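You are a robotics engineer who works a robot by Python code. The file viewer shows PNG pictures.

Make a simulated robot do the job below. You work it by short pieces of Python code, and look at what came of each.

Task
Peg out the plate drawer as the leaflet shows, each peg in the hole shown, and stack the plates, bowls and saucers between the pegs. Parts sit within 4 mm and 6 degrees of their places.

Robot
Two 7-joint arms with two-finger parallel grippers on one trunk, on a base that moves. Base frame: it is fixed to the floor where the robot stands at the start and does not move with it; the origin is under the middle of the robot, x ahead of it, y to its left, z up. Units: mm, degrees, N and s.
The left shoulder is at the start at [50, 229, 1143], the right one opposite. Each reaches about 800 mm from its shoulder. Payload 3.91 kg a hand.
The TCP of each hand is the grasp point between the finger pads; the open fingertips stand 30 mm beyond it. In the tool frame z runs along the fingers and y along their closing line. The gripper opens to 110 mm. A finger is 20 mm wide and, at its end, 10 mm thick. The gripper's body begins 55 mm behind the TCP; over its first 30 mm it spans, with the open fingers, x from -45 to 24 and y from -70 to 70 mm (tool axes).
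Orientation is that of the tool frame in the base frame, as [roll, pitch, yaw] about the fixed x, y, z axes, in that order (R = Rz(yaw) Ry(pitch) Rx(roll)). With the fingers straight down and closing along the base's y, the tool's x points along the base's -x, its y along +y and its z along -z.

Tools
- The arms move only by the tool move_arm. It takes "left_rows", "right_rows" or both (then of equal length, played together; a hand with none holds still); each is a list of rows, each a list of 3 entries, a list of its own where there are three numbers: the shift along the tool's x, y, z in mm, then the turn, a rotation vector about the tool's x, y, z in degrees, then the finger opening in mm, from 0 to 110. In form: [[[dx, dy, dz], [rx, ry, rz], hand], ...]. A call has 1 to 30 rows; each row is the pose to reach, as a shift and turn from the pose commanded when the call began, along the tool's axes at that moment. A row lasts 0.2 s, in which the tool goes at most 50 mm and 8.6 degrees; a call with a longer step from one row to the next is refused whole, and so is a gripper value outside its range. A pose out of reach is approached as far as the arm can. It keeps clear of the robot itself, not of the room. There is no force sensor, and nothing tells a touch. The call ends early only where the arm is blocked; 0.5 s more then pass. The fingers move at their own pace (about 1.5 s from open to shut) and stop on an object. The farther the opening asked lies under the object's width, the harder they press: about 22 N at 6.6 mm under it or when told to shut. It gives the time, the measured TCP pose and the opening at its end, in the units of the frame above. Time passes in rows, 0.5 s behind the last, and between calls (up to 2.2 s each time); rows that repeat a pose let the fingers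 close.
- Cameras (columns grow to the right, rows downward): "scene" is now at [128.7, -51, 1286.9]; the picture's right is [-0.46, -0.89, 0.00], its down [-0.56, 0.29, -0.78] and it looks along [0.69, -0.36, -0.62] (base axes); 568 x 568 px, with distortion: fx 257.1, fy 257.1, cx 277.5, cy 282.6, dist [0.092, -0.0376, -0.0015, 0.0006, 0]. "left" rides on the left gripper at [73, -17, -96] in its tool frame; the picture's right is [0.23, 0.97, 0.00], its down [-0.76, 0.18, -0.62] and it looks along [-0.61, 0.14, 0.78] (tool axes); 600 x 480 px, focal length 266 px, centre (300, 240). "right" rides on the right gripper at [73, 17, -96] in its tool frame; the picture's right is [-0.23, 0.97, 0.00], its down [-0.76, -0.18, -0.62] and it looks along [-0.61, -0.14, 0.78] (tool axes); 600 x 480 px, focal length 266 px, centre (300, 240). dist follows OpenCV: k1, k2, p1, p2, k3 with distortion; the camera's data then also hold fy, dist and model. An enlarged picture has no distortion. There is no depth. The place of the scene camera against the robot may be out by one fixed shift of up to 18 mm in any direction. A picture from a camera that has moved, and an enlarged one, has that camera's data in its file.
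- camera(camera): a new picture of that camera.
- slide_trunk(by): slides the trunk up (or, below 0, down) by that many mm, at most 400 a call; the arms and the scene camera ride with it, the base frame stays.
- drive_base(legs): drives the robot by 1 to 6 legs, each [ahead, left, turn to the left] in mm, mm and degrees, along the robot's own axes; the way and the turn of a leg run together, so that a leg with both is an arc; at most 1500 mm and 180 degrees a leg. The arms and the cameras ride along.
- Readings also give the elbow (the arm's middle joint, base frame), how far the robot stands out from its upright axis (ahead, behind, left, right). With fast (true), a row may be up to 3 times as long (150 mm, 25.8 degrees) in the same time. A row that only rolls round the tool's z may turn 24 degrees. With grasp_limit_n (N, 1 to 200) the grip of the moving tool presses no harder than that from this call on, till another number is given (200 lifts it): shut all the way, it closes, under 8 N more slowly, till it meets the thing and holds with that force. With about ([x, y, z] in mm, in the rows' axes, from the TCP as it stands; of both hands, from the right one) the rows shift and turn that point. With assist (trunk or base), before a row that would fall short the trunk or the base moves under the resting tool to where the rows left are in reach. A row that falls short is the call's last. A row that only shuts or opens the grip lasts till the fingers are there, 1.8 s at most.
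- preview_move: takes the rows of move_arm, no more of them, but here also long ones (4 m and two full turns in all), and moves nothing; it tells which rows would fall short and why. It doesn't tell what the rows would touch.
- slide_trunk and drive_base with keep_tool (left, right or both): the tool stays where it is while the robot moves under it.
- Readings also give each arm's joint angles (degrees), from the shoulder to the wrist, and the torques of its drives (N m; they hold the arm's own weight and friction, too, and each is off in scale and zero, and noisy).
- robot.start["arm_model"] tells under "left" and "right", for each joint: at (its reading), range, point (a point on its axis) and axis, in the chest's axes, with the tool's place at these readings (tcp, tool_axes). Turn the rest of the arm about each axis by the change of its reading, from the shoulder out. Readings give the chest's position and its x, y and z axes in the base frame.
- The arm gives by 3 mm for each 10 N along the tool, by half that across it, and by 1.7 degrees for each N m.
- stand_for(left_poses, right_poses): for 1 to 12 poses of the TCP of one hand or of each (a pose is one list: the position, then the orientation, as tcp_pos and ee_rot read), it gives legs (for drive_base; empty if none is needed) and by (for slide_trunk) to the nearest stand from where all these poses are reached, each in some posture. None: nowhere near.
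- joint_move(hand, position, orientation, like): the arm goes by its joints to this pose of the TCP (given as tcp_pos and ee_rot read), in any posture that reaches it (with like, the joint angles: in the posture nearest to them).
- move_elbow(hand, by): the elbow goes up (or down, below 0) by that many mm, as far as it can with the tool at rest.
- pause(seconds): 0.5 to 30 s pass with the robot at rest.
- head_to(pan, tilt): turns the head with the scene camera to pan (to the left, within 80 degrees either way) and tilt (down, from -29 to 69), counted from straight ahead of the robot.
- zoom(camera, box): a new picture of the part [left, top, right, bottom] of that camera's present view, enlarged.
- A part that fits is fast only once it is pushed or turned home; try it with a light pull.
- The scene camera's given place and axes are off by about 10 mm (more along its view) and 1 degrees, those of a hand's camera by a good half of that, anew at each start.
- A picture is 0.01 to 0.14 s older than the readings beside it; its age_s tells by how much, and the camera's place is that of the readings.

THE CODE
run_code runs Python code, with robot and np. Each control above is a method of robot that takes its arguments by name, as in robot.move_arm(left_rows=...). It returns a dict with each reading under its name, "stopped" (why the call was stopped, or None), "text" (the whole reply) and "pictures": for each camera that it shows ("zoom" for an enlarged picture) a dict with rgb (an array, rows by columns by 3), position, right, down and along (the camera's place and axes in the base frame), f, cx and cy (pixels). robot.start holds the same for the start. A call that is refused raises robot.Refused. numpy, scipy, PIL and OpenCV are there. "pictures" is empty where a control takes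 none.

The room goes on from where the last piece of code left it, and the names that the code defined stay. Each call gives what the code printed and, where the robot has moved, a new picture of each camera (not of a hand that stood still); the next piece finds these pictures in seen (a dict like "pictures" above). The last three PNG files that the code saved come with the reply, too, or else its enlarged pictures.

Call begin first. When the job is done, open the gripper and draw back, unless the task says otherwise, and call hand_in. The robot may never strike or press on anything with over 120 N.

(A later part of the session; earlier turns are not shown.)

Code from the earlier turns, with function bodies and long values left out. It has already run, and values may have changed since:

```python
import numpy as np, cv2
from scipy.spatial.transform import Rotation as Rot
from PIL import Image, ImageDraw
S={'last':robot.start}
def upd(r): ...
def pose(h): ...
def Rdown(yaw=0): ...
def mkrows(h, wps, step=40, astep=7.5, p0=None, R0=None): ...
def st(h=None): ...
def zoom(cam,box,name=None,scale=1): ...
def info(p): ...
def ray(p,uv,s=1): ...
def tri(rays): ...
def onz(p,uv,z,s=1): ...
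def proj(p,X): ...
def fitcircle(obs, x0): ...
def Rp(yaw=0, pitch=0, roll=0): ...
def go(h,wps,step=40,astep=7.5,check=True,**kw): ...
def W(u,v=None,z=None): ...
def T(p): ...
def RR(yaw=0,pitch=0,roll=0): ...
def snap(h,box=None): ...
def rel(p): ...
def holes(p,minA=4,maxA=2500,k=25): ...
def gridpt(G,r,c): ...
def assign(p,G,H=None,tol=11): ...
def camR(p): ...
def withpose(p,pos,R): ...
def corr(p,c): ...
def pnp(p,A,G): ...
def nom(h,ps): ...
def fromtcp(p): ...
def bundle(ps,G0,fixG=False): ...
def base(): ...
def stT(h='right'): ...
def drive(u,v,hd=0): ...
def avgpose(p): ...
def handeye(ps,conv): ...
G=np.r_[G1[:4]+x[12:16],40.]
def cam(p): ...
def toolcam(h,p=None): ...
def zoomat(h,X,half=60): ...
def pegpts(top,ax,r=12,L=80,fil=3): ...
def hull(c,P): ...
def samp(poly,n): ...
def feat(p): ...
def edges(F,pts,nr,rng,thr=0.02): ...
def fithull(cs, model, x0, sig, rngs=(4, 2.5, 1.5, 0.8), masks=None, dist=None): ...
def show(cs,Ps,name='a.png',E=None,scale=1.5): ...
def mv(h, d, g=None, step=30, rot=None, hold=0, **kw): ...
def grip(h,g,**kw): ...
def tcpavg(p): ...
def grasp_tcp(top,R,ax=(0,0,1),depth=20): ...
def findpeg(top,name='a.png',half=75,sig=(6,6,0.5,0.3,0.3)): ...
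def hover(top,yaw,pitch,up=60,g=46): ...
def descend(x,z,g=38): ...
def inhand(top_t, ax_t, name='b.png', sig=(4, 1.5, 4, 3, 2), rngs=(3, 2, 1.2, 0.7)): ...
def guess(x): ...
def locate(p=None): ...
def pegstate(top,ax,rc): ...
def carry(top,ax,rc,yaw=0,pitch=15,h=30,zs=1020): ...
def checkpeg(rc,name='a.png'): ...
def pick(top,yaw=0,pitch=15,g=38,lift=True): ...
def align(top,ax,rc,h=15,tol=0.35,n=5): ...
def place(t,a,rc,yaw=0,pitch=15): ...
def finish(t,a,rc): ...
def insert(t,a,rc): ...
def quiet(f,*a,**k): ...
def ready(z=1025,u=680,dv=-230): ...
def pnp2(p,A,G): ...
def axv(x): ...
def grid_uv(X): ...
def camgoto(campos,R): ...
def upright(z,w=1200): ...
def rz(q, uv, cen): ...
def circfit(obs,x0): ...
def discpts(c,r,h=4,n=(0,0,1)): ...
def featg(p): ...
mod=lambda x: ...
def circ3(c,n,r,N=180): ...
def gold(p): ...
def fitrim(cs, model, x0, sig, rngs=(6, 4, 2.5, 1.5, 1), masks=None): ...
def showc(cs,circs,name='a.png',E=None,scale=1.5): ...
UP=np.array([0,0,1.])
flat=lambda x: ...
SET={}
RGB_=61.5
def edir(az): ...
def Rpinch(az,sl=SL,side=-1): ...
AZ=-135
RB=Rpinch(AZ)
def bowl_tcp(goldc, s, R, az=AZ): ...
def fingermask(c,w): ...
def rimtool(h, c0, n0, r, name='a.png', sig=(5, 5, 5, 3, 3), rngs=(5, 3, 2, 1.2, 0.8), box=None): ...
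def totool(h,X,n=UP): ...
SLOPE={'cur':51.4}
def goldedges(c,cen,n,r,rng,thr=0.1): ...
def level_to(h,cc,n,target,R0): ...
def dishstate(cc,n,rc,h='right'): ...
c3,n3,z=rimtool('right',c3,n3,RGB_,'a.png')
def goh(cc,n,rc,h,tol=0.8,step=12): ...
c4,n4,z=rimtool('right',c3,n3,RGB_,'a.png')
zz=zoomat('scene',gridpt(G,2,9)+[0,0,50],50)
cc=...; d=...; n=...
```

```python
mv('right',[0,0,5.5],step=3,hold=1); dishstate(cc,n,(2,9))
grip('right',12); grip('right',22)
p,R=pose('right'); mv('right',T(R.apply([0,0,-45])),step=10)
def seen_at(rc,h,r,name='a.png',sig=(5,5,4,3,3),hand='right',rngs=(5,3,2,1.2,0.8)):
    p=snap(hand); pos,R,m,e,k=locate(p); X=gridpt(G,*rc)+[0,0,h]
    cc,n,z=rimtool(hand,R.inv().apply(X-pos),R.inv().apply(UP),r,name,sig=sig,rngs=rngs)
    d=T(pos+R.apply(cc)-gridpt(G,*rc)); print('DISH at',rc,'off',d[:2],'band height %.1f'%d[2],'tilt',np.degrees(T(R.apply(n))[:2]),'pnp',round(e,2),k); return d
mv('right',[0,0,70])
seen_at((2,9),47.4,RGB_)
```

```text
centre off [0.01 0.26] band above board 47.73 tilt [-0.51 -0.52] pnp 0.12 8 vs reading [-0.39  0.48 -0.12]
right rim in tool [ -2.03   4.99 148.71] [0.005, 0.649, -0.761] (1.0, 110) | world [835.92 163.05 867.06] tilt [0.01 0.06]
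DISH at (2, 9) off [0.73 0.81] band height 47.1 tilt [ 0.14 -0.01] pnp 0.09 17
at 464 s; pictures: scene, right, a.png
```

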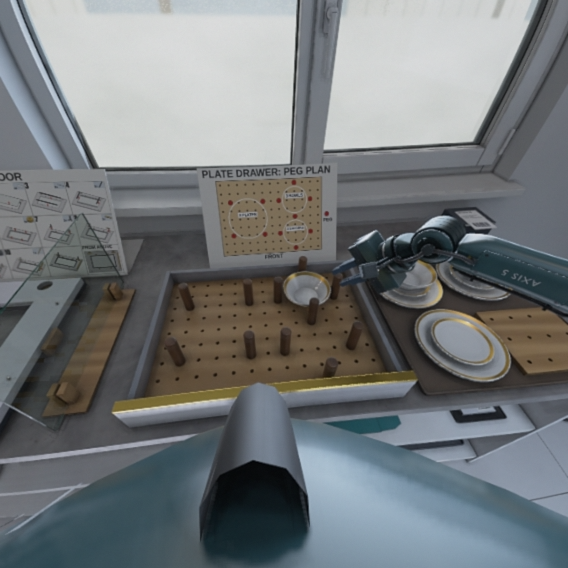

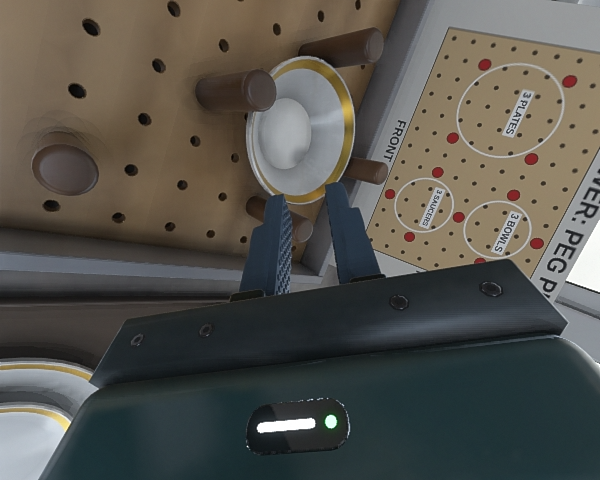

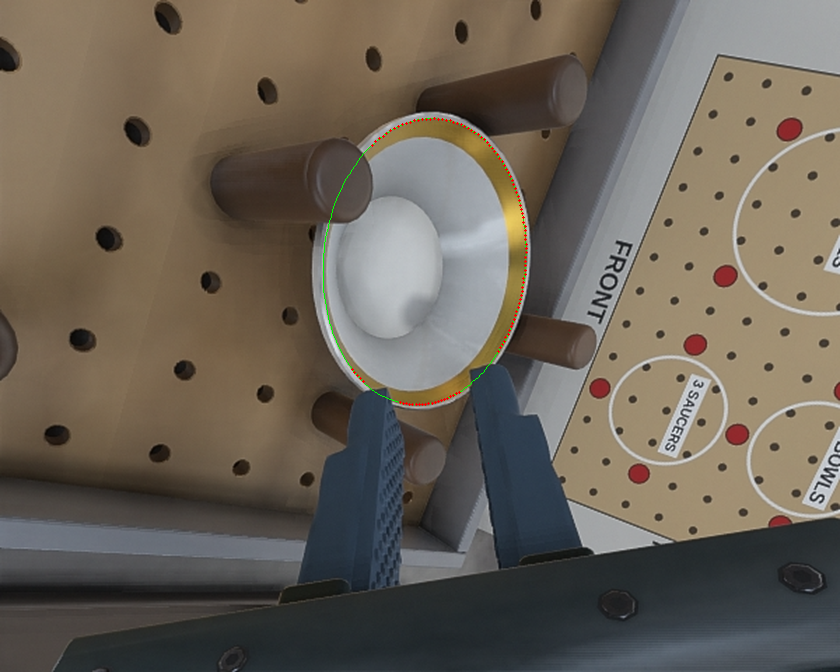

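```python
def pickbowl(c2,s):
    cB=W(c2[0],c2[1],873.2); pg=bowl_tcp(cB,s,RB); pre=pg-RB.apply([0,0,35]); p0=pose('right')[0]
    go('right',[([pre[0],pre[1],max(p0[2],pre[2]+50)],RB,26),(pre,RB,26,20)]); upd(robot.pause(seconds=0.5)); stT()
    cc,n,z=rimtool('right',*totool('right',cB),RGB_,None,sig=(5,5,5,0.2,0.2))
    p,R=tcpavg(z); cw=p+R.apply(cc); assert np.linalg.norm(cw-cB)<6
    d=bowl_tcp(cw,s,R)-p; zt=R.apply([0,0,1])
    mv('right',T(d-zt*(d@zt)),hold=1); mv('right',T(zt*(d@zt)),step=10)
    for i in range(3):
        cc,n,z=rimtool('right',*totool('right',cw),RGB_,'a.png',sig=(5,5,5,0.2,0.2))
        p,R=pose('right'); wp=cc+64*R.inv().apply(edir(AZ)); err=wp-[0,0.9,30-s]; print('wall point',wp,'err',err)
        if abs(err[1])<0.9 and abs(err[2])<1 and abs(err[0])<2: break
        mv('right',T(R.apply(err)),hold=1)
    grip('right',12); w=grip('right',0); print('grip',w); assert 3<w<8
    c1,n1,z=rimtool('right',cc,n,RGB_,None)
    mv('right',[0,0,10],step=4)
    c2,n2,z=rimtool('right',c1,n1,RGB_,None)
    upd(robot.pause(seconds=2))
    c3,n3,z=rimtool('right',c2,n2,RGB_,'a.png'); print(S['last']['right_grip_width'])
    return c3,n3
go('right',[(W(740,60,1010),None,None)])
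drive(238,40)
cc,n=pickbowl((871.6,-139.8),14.5)
```

```text
base (array([238.33,  41.05]), -1.0)
right T [ 803.25 -206.97  914.8 ] zax [ 0.44  0.44 -0.78] yax [0.55 0.55 0.62] w 26.0 q [51.3, 49.8, -64.9, 83.1, -98.8, 45.0, -113.3] base (array([238.24,  41.34]), -1.0) chest z 1242.7 None
right rim in tool [-0.13 47.68 91.48] [-0.002, 0.624, -0.781] (1.0, 95) | world [ 871.07 -141.44  873.74] tilt [0.05 0.03]
right rim in tool [ 1.39 50.17 54.05] [-0.0, 0.623, -0.782] (1.0, 92) | world [ 870.95 -140.93  873.99] tilt [-0.1   0.04]
wall point [ 1.28  0.15 14.12] err [ 1.28 -0.75 -1.38]
right rim in tool [ 0.52 51.13 56.72] [-0.002, 0.624, -0.782] (1.0, 92) | world [ 869.81 -141.11  873.58] tilt [-0.03  0.01]
wall point [ 0.41  1.12 16.79] err [0.41 0.22 1.29]
right rim in tool [-0.16 51.13 55.27] [-0.001, 0.624, -0.782] (1.0, 92) | world [ 871.02 -140.41  873.78] tilt [-0.01  0.03]
wall point [-0.27  1.12 15.35] err [-0.27  0.22 -0.15]
grip 5.0
right rim in tool [ 0.01 50.5  55.44] [0.0, 0.625, -0.78] (1.0, 103) | world [ 870.23 -140.44  874.02] tilt [-0.18  0.04]
right rim in tool [ 0.18 50.03 56.45] [0.003, 0.64, -0.769] (1.0, 100) | world [ 868.99 -140.05  880.78] tilt [0.87 1.28]
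right rim in tool [ 0.17 50.1  56.54] [0.003, 0.642, -0.767] (1.0, 99) | world [ 869.17 -140.09  881.07] tilt [0.97 1.36]
5.0
at 478 s; pictures: scene, right, left, a.png
```

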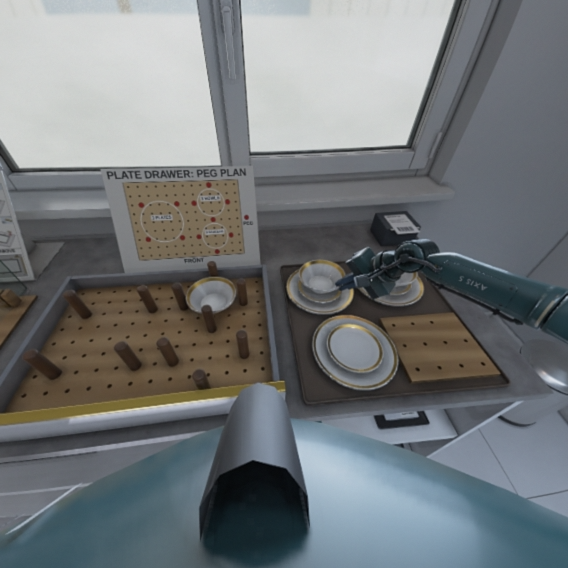

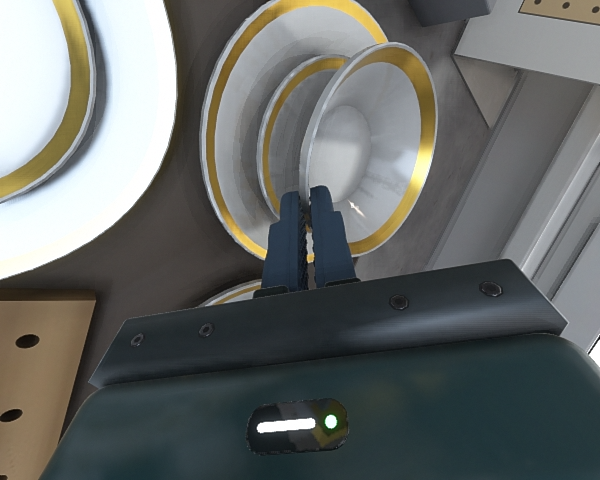

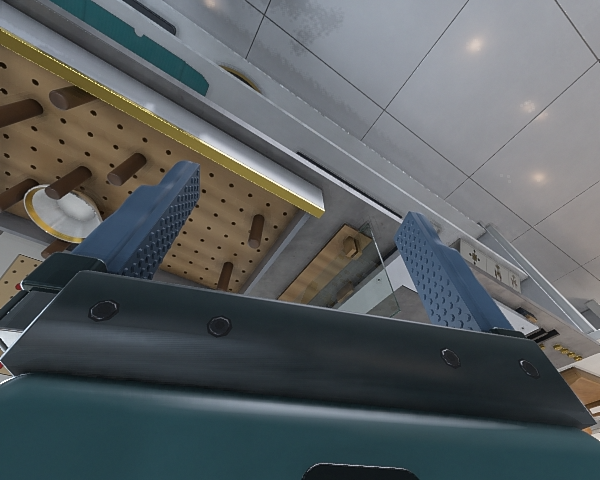

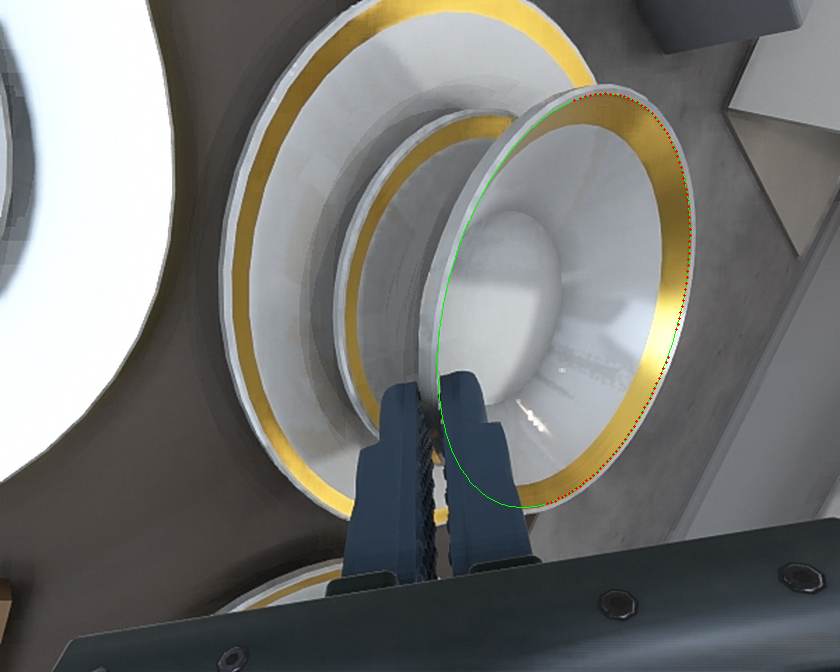

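```python
cc,n,z=rimtool('right',cc,n,RGB_,None); c=toolcam('right',z)
def on_cone(c,uv,cen,n,r0,slope,s=1.4):
    o,d=ray(c,uv,s); from scipy.optimize import brentq
    def f(t):
        X=o+d*t-cen; h=X@n; r=np.linalg.norm(X-h*n); return h-(r-r0)*np.tan(np.radians(slope))
    ts=np.arange(60,400,1.); v=np.array([f(t) for t in ts]); k=np.where((v[:-1]>0)&(v[1:]<=0))[0][-1]
    X=o+d*brentq(f,ts[k],ts[k+1])-cen; h=X@n; return np.linalg.norm(X-h*n),h
for uv in [(512,210),(545,232),(562,285),(550,350),(520,390)]: print(np.round(on_cone(c,uv,cc,n,RGB_,51.4),1))
mv('right',[0,0,115],step=20)
drive(238,300)
cc,n,z=rimtool('right',cc,n,RGB_,None)
p,R=level_to('right',cc,n,gridpt(G,2,9)+[0,0,170],RB)
go('right',[(p,R,None,25)]); upd(robot.pause(seconds=0.5)); stT()
cc,n,z=rimtool('right',cc,n,RGB_,'a.png'); d,nn=dishstate(cc,n,(2,9))
```

```text
right rim in tool [ 0.16 50.11 56.58] [0.003, 0.641, -0.767] (1.0, 101) | world [ 869.2  -140.07  881.04] tilt [0.94 1.36]
[ 34.  -34.5]
[ 33.1 -35.6]
[ 33.4 -35.2]
[ 33.8 -34.7]
[ 33.6 -34.9]
base (array([240.33, 300.52]), -1.3000000000000007)
right rim in tool [ 0.07 50.04 56.73] [0.002, 0.643, -0.766] (1.0, 103) | world [868.21 120.47 996.47] tilt [0.69 1.22]
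right T [781.59 110.59 998.6 ] zax [ 0.45  0.46 -0.77] yax [0.54 0.54 0.64] w 5.0 q [57.3, 51.6, -64.0, 99.2, -106.5, 52.5, -94.4] base (array([240.37, 300.74]), -1.3000000000000007) chest z 1244.4 None
right rim in tool [ 0.03 50.25 57.05] [0.003, 0.644, -0.765] (1.0, 103) | world [834.51 162.47 987.58] tilt [0.13 0.11]
centre off [ 0.08 -0.19] band above board 168.19 tilt [0.19 0.04] pnp 0.11 21 vs reading [ 0.41 -0.36  0.46]
at 484 s; pictures: scene, right, left, a.png
```

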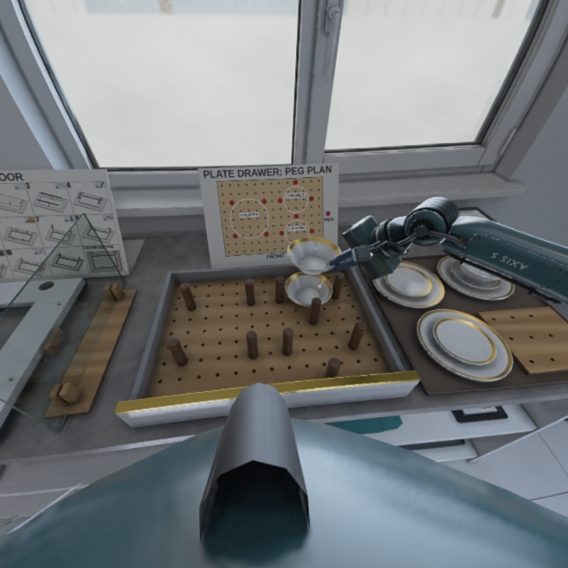

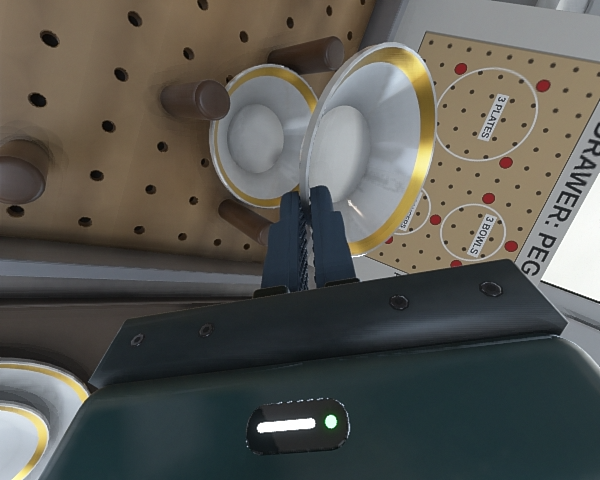

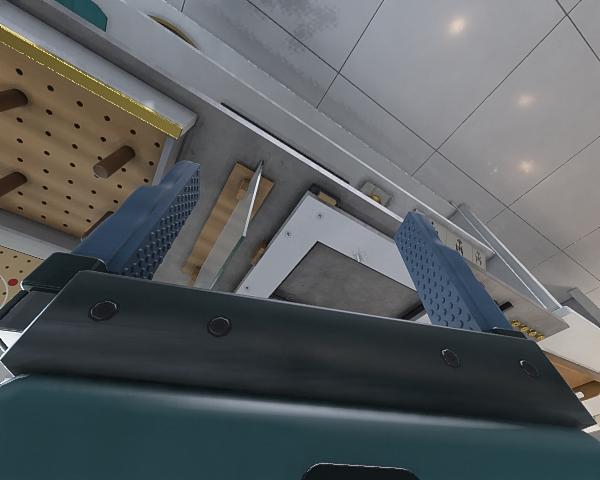

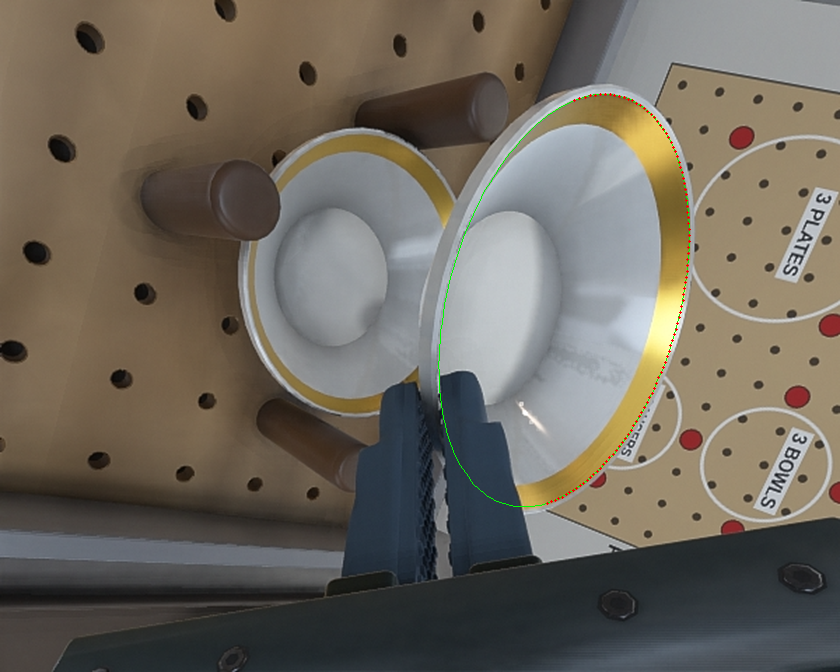

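```python
def bowlstate(cc,n,rimz):
    pos,R,m,e,k=locate(); c0=gridpt(G,2,9); X=pos+R.apply(cc); N=R.apply(n); foot=X-N*47.3
    tip=np.array([pos+R.apply([0,y,30])-c0 for y in (-2.5,-12.5)]); r=np.hypot(tip[:,0],tip[:,1])
    zc=np.interp(64.5,r,tip[:,2]); tl=np.hypot(*N[:2])
    print('band off',T(X-c0),'foot off',T(foot-c0),'low edge %.1f'%(foot[2]-c0[2]-30*tl),'tilt',np.degrees(T(N)[:2]),'finger r',r,'over rim %.1f'%(zc-rimz),'pnp',round(e,2),k)
    return T(foot-c0),zc-rimz
def stackbowl(cc,n,rimz,aim):
    p,R=pose('right'); X=p+R.apply(cc); ax=np.cross(edir(AZ),UP)   # raises the gripped side
    R1=Rot.from_rotvec(ax*np.radians(3))*Rot.from_rotvec(np.cross(R.apply(n),UP))*R
    go('right',[(X-R1.apply(cc)+[0,0,-35],R1,None,15)]); upd(robot.pause(seconds=0.5))
    for goal in (35,12,5,1.5):
        f,cl=bowlstate(cc,n,rimz); e=np.array(aim)-f[:2]
        mv('right',[e[0],e[1],goal-cl],step=8 if goal>6 else 3,hold=1)
    f,cl=bowlstate(cc,n,rimz)
stackbowl(cc,n,48.6,[0.2,0.2])
c4,n4,z=rimtool('right',cc,n,RGB_,'a.png')
zz=zoomat('scene',gridpt(G,2,9)+[0,0,50]+edir(AZ)*30,45); Image.fromarray(zz['rgb']).resize((900,900),Image.LANCZOS).save('b.png')
```

```text
band off [ -0.18   0.4  134.28] foot off [-1.9  -1.4  87.04] low edge 85.5 tilt [2.08 2.18] finger r [58.24 66.21] over rim 70.7 pnp 0.11 16
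band off [ 1.77  0.75 98.74] foot off [-0.06 -1.01 51.51] low edge 49.9 tilt [2.22 2.14] finger r [56.62 64.6 ] over rim 34.0 pnp 0.07 14
band off [ 1.88  1.51 76.  ] foot off [ 0.13 -0.29 28.76] low edge 27.2 tilt [2.12 2.18] finger r [56.   63.98] over rim 11.1 pnp 0.1 13
band off [ 2.38  2.8  70.64] foot off [ 0.58  1.   23.41] low edge 21.8 tilt [2.18 2.19] finger r [54.74 62.72] over rim 5.8 pnp 0.1 13
band off [ 1.39  1.84 66.48] foot off [-0.3   0.06 19.24] low edge 17.7 tilt [2.05 2.16] finger r [56.1  64.07] over rim 1.5 pnp 0.11 11
right rim in tool [ 0.13 50.11 56.84] [0.003, 0.644, -0.765] (1.0, 102) | world [835.75 163.23 887.06] tilt [1.9  2.13]
at 491 s; pictures: scene, right, a.png, b.png
```

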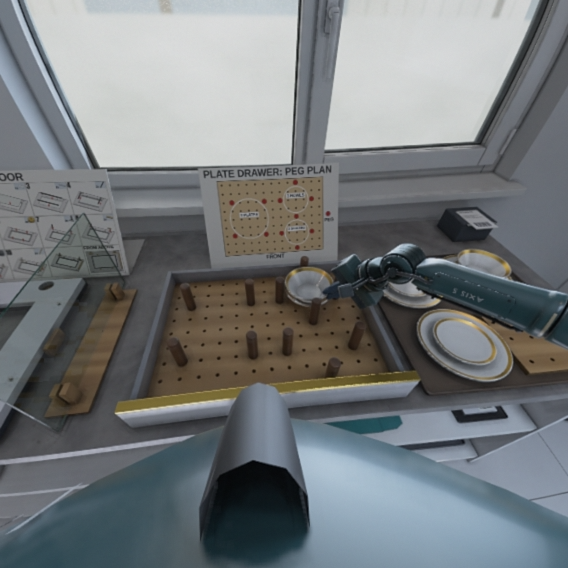

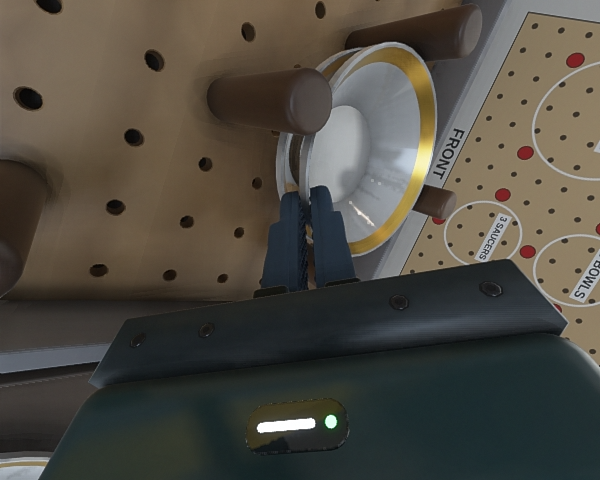

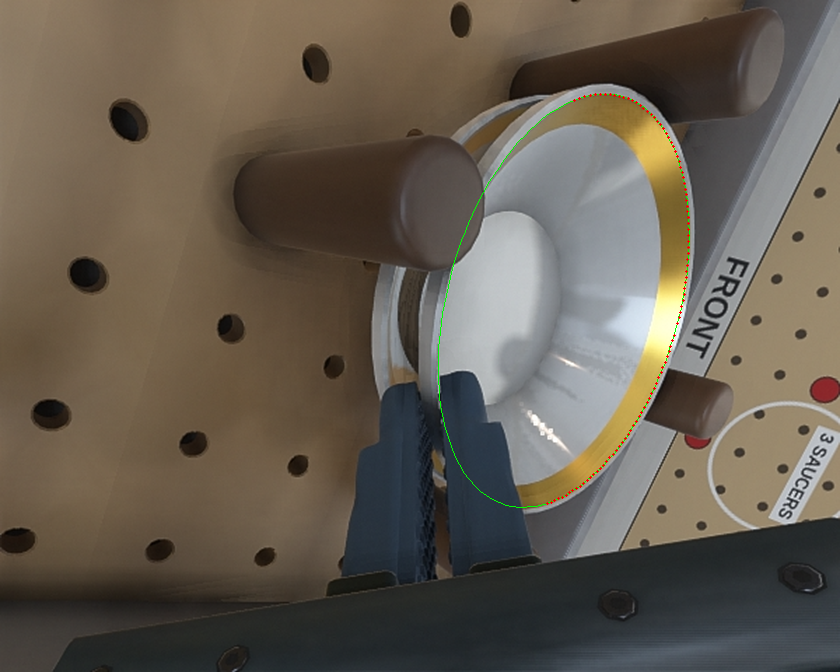

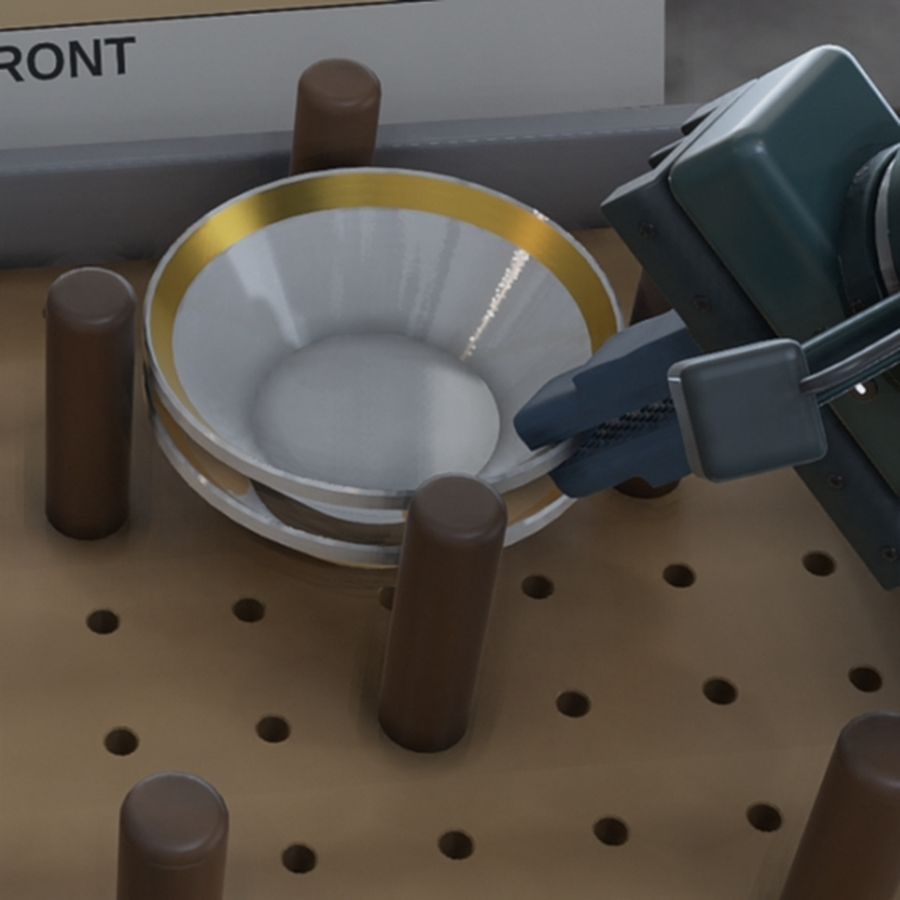

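```python
c5,n5=c4,n4
for g in (8,12,16,20,25):
    w=grip('right',g); c5,n5,z=rimtool('right',c5,n5,RGB_,'a.png',sig=(8,8,8,6,6),rngs=(8,5,3,2,1.2,0.8)); print(w); bowlstate(c5,n5,48.6)
```

```text
right rim in tool [-0.36 47.19 62.02] [-0.011, 0.671, -0.741] (1.0, 97) | world [836.75 163.42 881.38] tilt [3.93 3.  ]
8.4
band off [ 2.18  1.97 60.86] foot off [-1.24 -0.54 13.75] low edge 11.1 tilt [4.14 3.04] finger r [56.02 64.  ] over rim 1.8 pnp 0.11 12
right rim in tool [ 0.27 46.16 61.92] [0.009, 0.652, -0.758] (1.0, 93) | world [835.6  163.22 880.59] tilt [2.18 2.78]
12.2
band off [ 1.27  1.71 59.85] foot off [-0.75 -0.64 12.66] low edge 10.7 tilt [2.45 2.85] finger r [55.97 63.96] over rim 1.5 pnp 0.12 11
right rim in tool [ 0.28 45.36 61.72] [0.009, 0.637, -0.771] (1.0, 94) | world [835.03 162.66 880.08] tilt [1.39 2.03]
15.7
band off [ 0.57  1.17 59.49] foot off [-0.75 -0.56 12.24] low edge 10.9 tilt [1.6 2.1] finger r [56.09 64.08] over rim 1.4 pnp 0.13 12
right rim in tool [ 0.18 43.95 60.92] [0.001, 0.618, -0.786] (1.0, 98) | world [833.95 161.45 879.74] tilt [0.74 0.69]
19.3
band off [-0.39 -0.25 59.2 ] foot off [-1.22 -0.8  11.91] low edge 11.3 tilt [1.01 0.66] finger r [56.17 64.15] over rim 1.3 pnp 0.13 11
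right rim in tool [ 0.2  42.6  61.28] [0.002, 0.605, -0.796] (1.0, 102) | world [833.46 160.99 879.15] tilt [0.   0.09]
24.7
band off [-0.92 -0.61 58.57] foot off [-1.1  -0.73 11.28] low edge 11.1 tilt [0.22 0.14] finger r [55.93 63.92] over rim 1.8 pnp 0.15 13
at 494 s; pictures: scene, right, a.png
```

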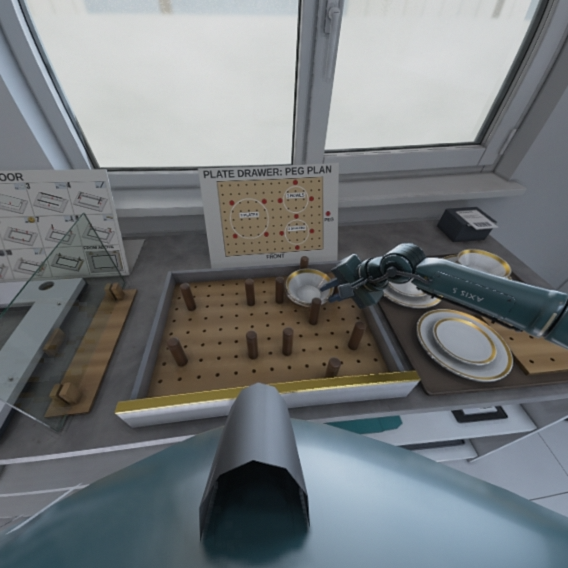

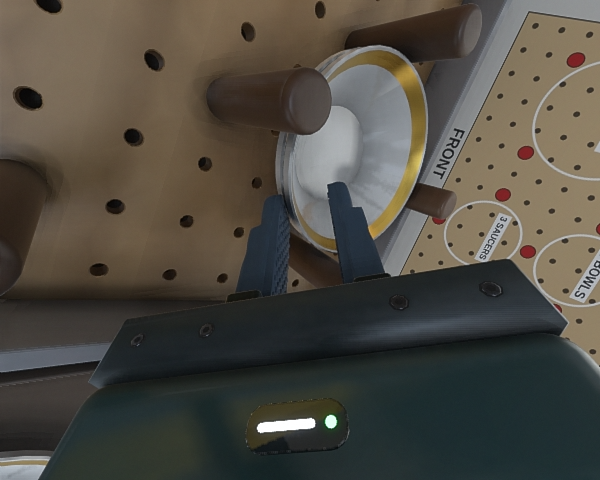

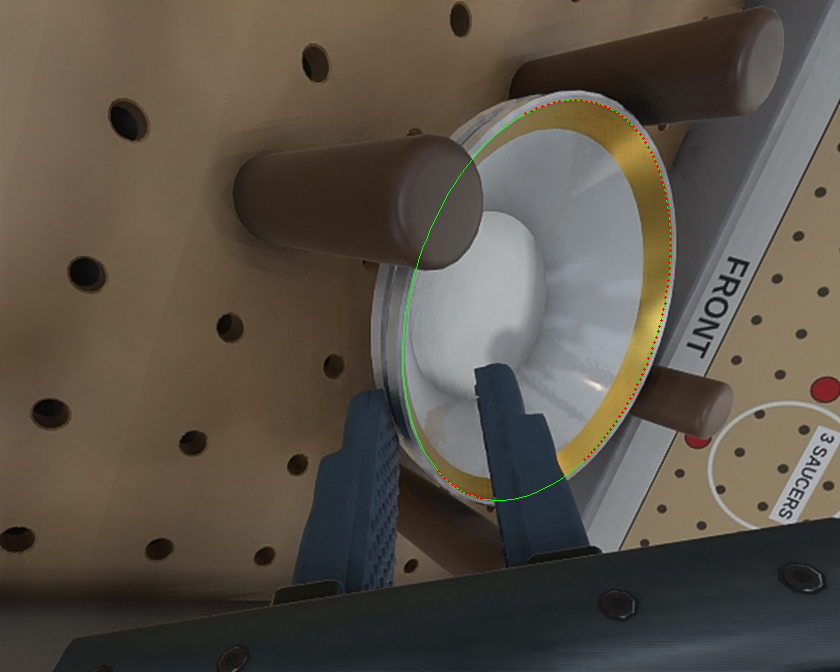

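```python
p,R=pose('right'); mv('right',T(R.apply([0,0,-40])),step=10); mv('right',[0,0,70])
seen_at((2,9),58.6,RGB_,'b.png')
go('right',[(W(740,60,1010),None,None)])
drive(238,-150)
cc,n=pickbowl((882.0,-348.3),14.5)
```

```text
right rim in tool [  0.11   0.81 157.82] [0.002, 0.602, -0.798] (1.0, 132) | world [834.76 160.87 878.06] tilt [-0.11 -0.01]
DISH at (2, 9) off [-0.52 -0.42] band height 57.9 tilt [ 0.05 -0.04] pnp 0.07 19
base (array([ 238.65, -145.91]), -0.5)
right T [ 814.3  -416.45  914.6 ] zax [ 0.44  0.44 -0.78] yax [0.55 0.56 0.62] w 25.3 q [50.2, 50.4, -61.9, 79.7, -95.5, 46.3, -119.0] base (array([ 238.69, -145.69]), -0.5) chest z 1242.5 None
right rim in tool [ 0.67 48.48 91.72] [-0.001, 0.625, -0.781] (1.0, 94) | world [ 881.75 -348.54  873.39] tilt [0.03 0.22]
right rim in tool [-0.49 51.54 54.49] [0.0, 0.622, -0.783] (1.0, 91) | world [ 881.05 -347.96  873.86] tilt [-0.08  0.04]
wall point [-0.37  1.45 14.65] err [-0.37  0.55 -0.85]
grip 5.0
right rim in tool [-0.04 50.57 54.98] [0.005, 0.627, -0.779] (1.0, 103) | world [ 880.74 -348.16  873.93] tilt [-0.16  0.12]
right rim in tool [ 0.23 50.01 55.74] [0.007, 0.64, -0.769] (1.0, 103) | world [ 879.64 -347.64  879.46] tilt [0.69 1.46]
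right rim in tool [ 0.24 49.96 55.87] [0.008, 0.64, -0.769] (1.0, 103) | world [ 879.81 -349.13  880.27] tilt [0.34 1.13]
5.0
at 511 s; pictures: scene, right, left, b.png, a.png
```

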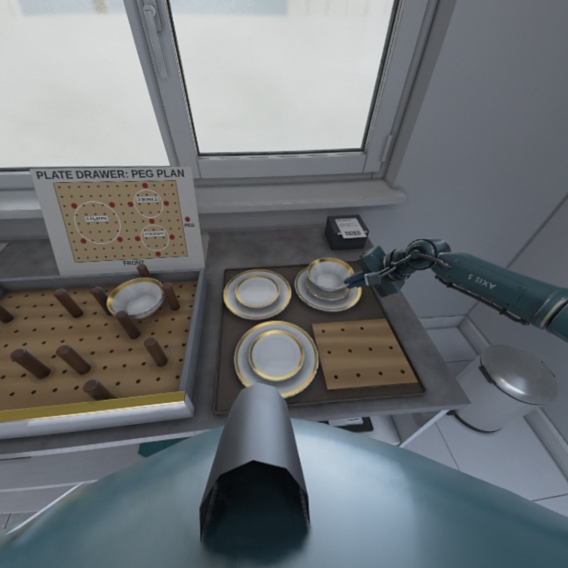

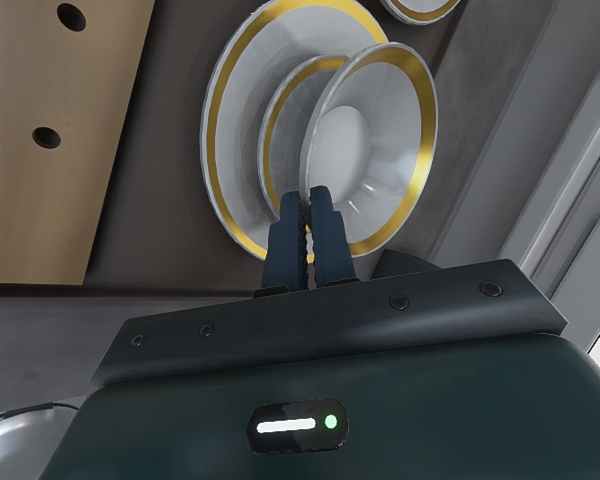

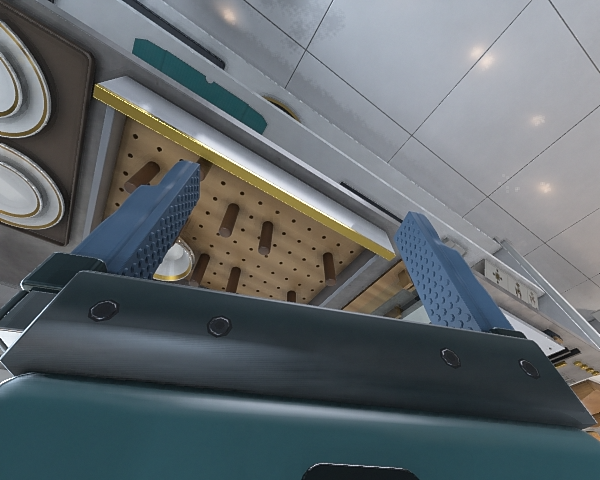

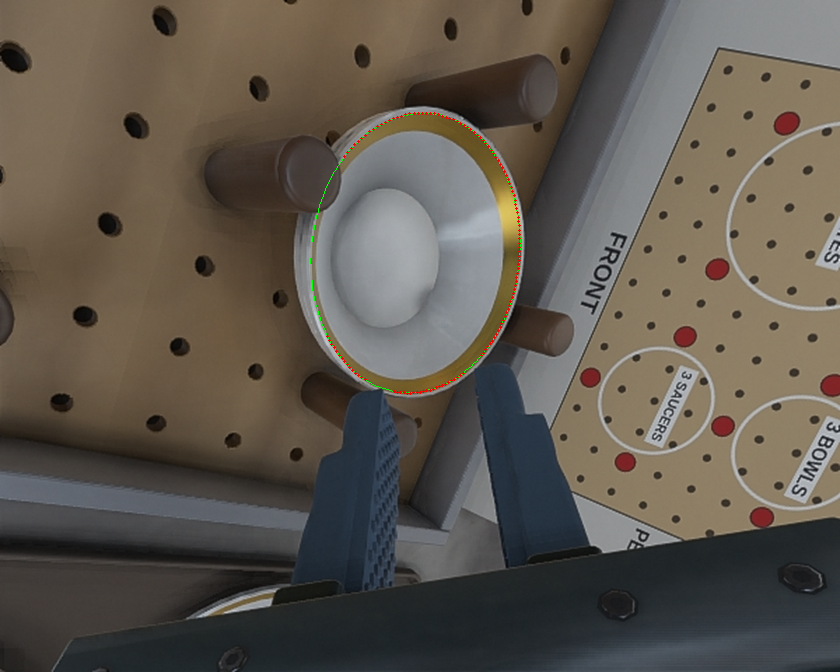

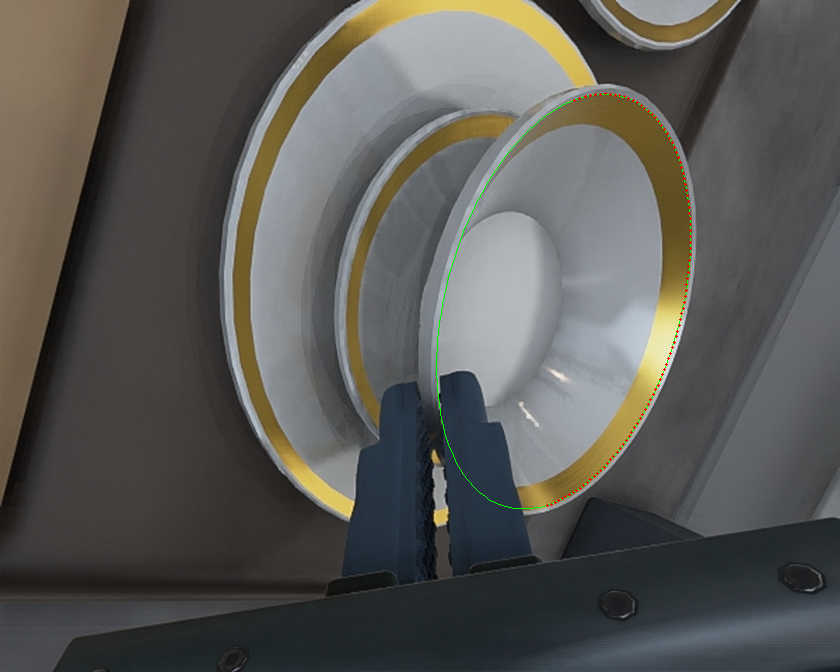

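```python
mv('right',[0,0,115],step=20); mv('right',[-60,0,0],step=20)
drive(238,300)
cc,n,z=rimtool('right',cc,n,RGB_,None)
p,R=level_to('right',cc,n,gridpt(G,2,9)+[0,0,172],RB)
go('right',[(p,R,None,25)]); upd(robot.pause(seconds=0.5)); stT()
cc,n,z=rimtool('right',cc,n,RGB_,None); d,nn=dishstate(cc,n,(2,9))
assert np.hypot(*d[:2])<5
stackbowl(cc,n,59.5,[0.4,0.4])
c4,n4,z=rimtool('right',cc,n,RGB_,'a.png')
```

```text
base (array([244.31, 303.55]), -0.8000000000000007)
right rim in tool [ 0.08 50.19 56.35] [0.008, 0.643, -0.766] (1.0, 103) | world [820.78 104.98 997.81] tilt [0.59 1.43]
right T [ 781.53  107.11 1001.7 ] zax [ 0.45  0.46 -0.76] yax [0.54 0.54 0.65] w 5.1 q [55.7, 52.6, -61.5, 99.5, -105.7, 53.3, -95.4] base (array([244.27, 303.33]), -0.8000000000000007) chest z 1243.4 None
right rim in tool [ 0.1  50.23 56.41] [0.008, 0.644, -0.765] (1.0, 103) | world [834.97 158.69 991.58] tilt [ 0.08 -0.16]
centre off [ 0.54 -2.75] band above board 171.58 tilt [ 0.16 -0.16] pnp 0.09 21 vs reading [ 0.47  0.81 -0.06]
band off [  1.58  -1.96 136.06] foot off [-0.1  -3.81 88.83] low edge 87.2 tilt [2.04 2.24] finger r [58.32 66.28] over rim 61.1 pnp 0.08 16
band off [  1.86   2.18 109.95] foot off [ 0.08  0.31 62.72] low edge 61.1 tilt [2.16 2.26] finger r [55.15 63.13] over rim 33.8 pnp 0.12 15
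band off [ 1.27  2.34 88.26] foot off [-0.46  0.47 41.03] low edge 39.4 tilt [2.1  2.27] finger r [55.44 63.43] over rim 12.1 pnp 0.11 14
band off [ 2.37  3.35 81.11] foot off [ 0.63  1.49 33.88] low edge 32.3 tilt [2.11 2.25] finger r [53.95 61.94] over rim 4.9 pnp 0.09 14
band off [ 2.45  1.73 78.27] foot off [ 0.68 -0.13 31.04] low edge 29.4 tilt [2.14 2.25] finger r [55.05 63.04] over rim 2.1 pnp 0.12 13
right rim in tool [ 0.14 50.24 56.4 ] [0.008, 0.645, -0.764] (1.0, 103) | world [837.74 163.32 898.58] tilt [1.95 2.28]
at 526 s; pictures: scene, right, left, a.png
```

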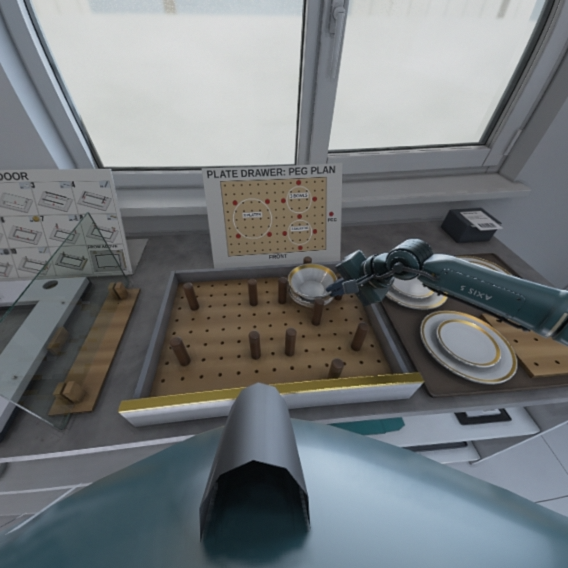

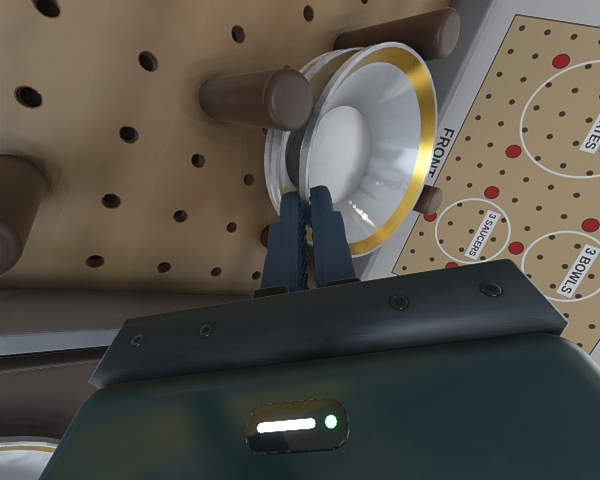

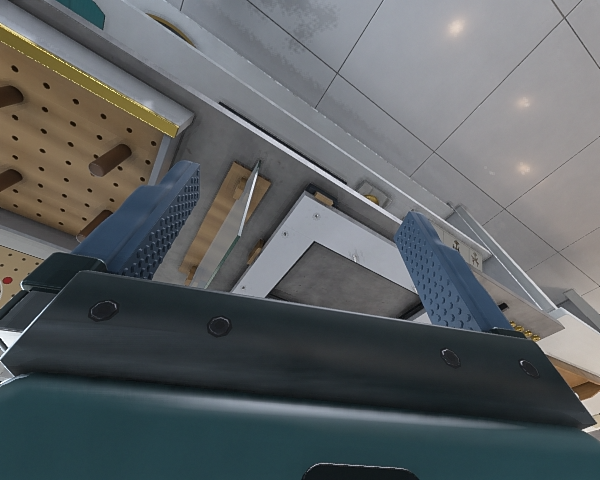

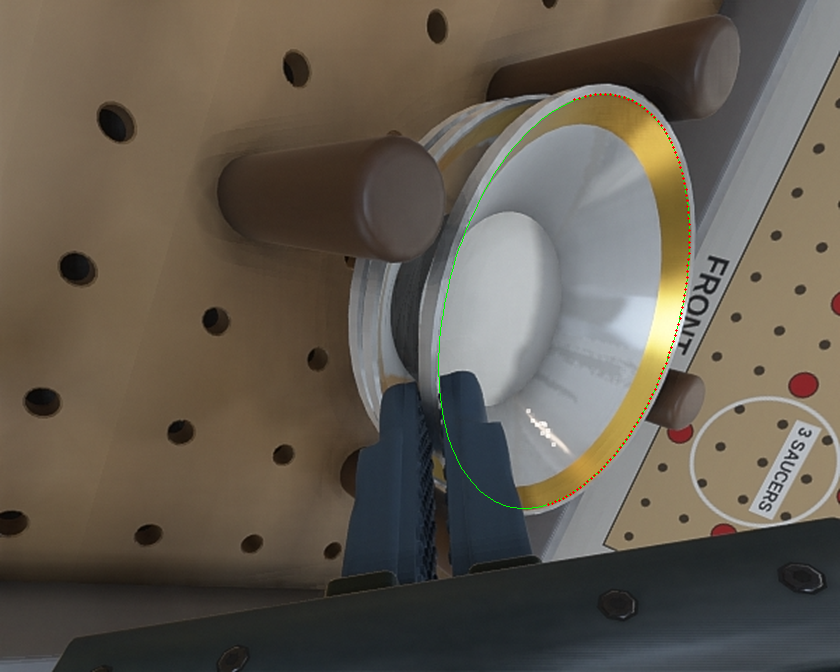

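```python
mv('right',[0,0,-1],hold=1); bowlstate(c4,n4,59.5)
c5,n5=c4,n4
for g in (7,11,15,19,23,27):
    w=grip('right',g)
c5,n5,z=rimtool('right',c5+[0,-7,4],n5,RGB_,'a.png',sig=(8,8,8,6,6),rngs=(8,5,3,2,1.2,0.8)); print(w); bowlstate(c5,n5,59.5)
p,R=pose('right'); mv('right',T(R.apply([0,0,-40])),step=10); mv('right',[0,0,70])
seen_at((2,9),69.5,RGB_,'b.png')
```

```text
band off [ 2.61  2.12 76.16] foot off [ 0.87  0.23 28.92] low edge 27.3 tilt [2.11 2.28] finger r [54.66 62.65] over rim -0.1 pnp 0.1 13
right rim in tool [-0.16 42.9  60.73] [0.005, 0.603, -0.798] (1.0, 102) | world [834.85 161.53 889.49] tilt [0.02 0.03]
27.0
band off [ 0.45 -0.59 69.46] foot off [ 0.36 -0.65 22.16] low edge 22.1 tilt [0.12 0.07] finger r [54.86 62.85] over rim 1.2 pnp 0.1 13
right rim in tool [ -0.64   2.44 156.77] [0.004, 0.602, -0.798] (1.0, 133) | world [836.25 162.05 888.96] tilt [ 0.02 -0.04]
DISH at (2, 9) off [ 0.85 -0.54] band height 69.0 tilt [ 0.13 -0.02] pnp 0.09 19
at 532 s; pictures: scene, right, a.png, b.png
```

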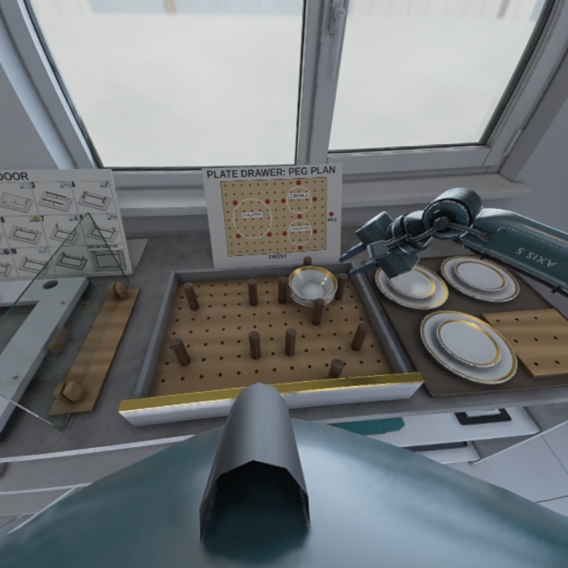

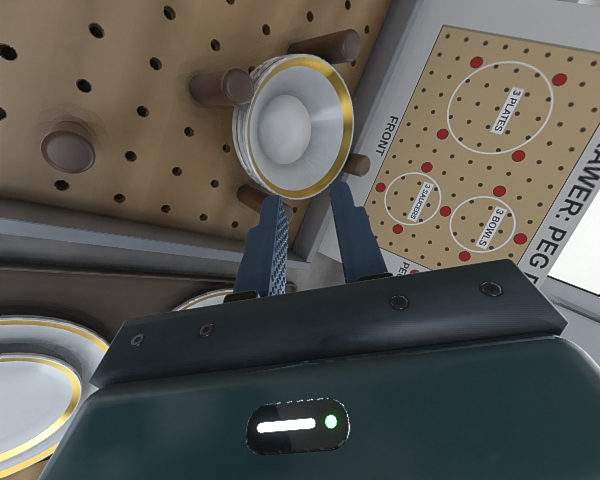

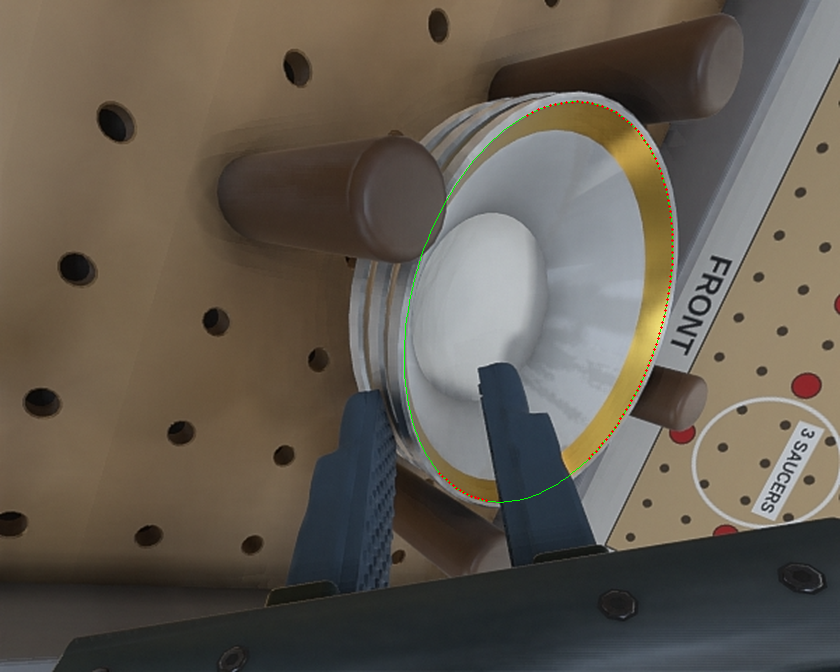

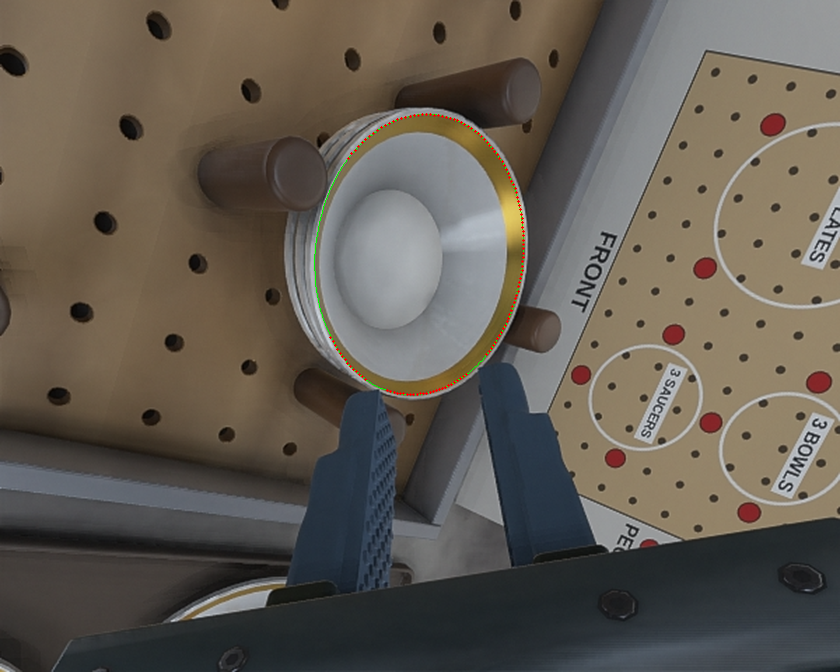

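```python
go('right',[(W(720,60,1040),RR(-10,5),110)])
drive(200,0)
SVW=[]
for (u,v,z,yaw,pi) in [(660,-180,990,0,-5),(600,-150,960,-10,15),(640,-260,950,35,15),(800,-250,1050,0,10)]:
    go('right',[(W(u,v,z),RR(yaw,pi),None)]); upd(robot.pause(seconds=0.5)); SVW.append(snap('right',[100,0,500,320]))
B2=[cam(p) for p in SVW]
SLOPE['cur']=21
xs,q,E=fitrim(B2[:3],flat,[666.5,-177.8,833,61.5],[10,10,3,3],rngs=(4,2.5,1.5,1)); print('saucer',xs,q)
xp,q,E=fitrim(B2[:3],flat,[666.5,-177.8,826,94.5],[10,10,3,3],rngs=(4,2.5,1.5,1)); print('plate',xp,q)
for nm in ('BL','BR'):
    x,q,E=fitrim(B2[3:]+B2[:1],flat,[*SET[nm]['bowl'][:2],xs[2],xs[3]],[10,10,0.05,0.05],rngs=(4,2.5,1.5,1)); print(nm,x,q); SET[nm]['saucer']=x
SET['F']['saucer']=xs
def boost(a): 
    g=a.astype(float); return np.clip((g-90)*2.2,0,255).astype(np.uint8)
Image.fromarray(np.hstack([boost(B2[0]['rgb']),boost(B2[1]['rgb'])])).resize((1800,720),Image.LANCZOS).save('a.png')
Image.fromarray(np.hstack([boost(B2[2]['rgb']),boost(B2[3]['rgb'])])).resize((1800,720),Image.LANCZOS).save('b.png')
```

```text
base (array([194.5 ,  -0.67]), -0.8000000000000007)
saucer [ 666.04 -177.35  834.9    61.26] (0.66, 523)
plate [ 666.29 -177.3   827.42   94.21] (0.62, 528)
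BL [ 870.79 -140.6   835.36   61.26] (0.99, 242)
BR [ 881.77 -348.17  834.91   61.21] (1.0, 216)
at 545 s; pictures: scene, right, left, a.png, b.png
```

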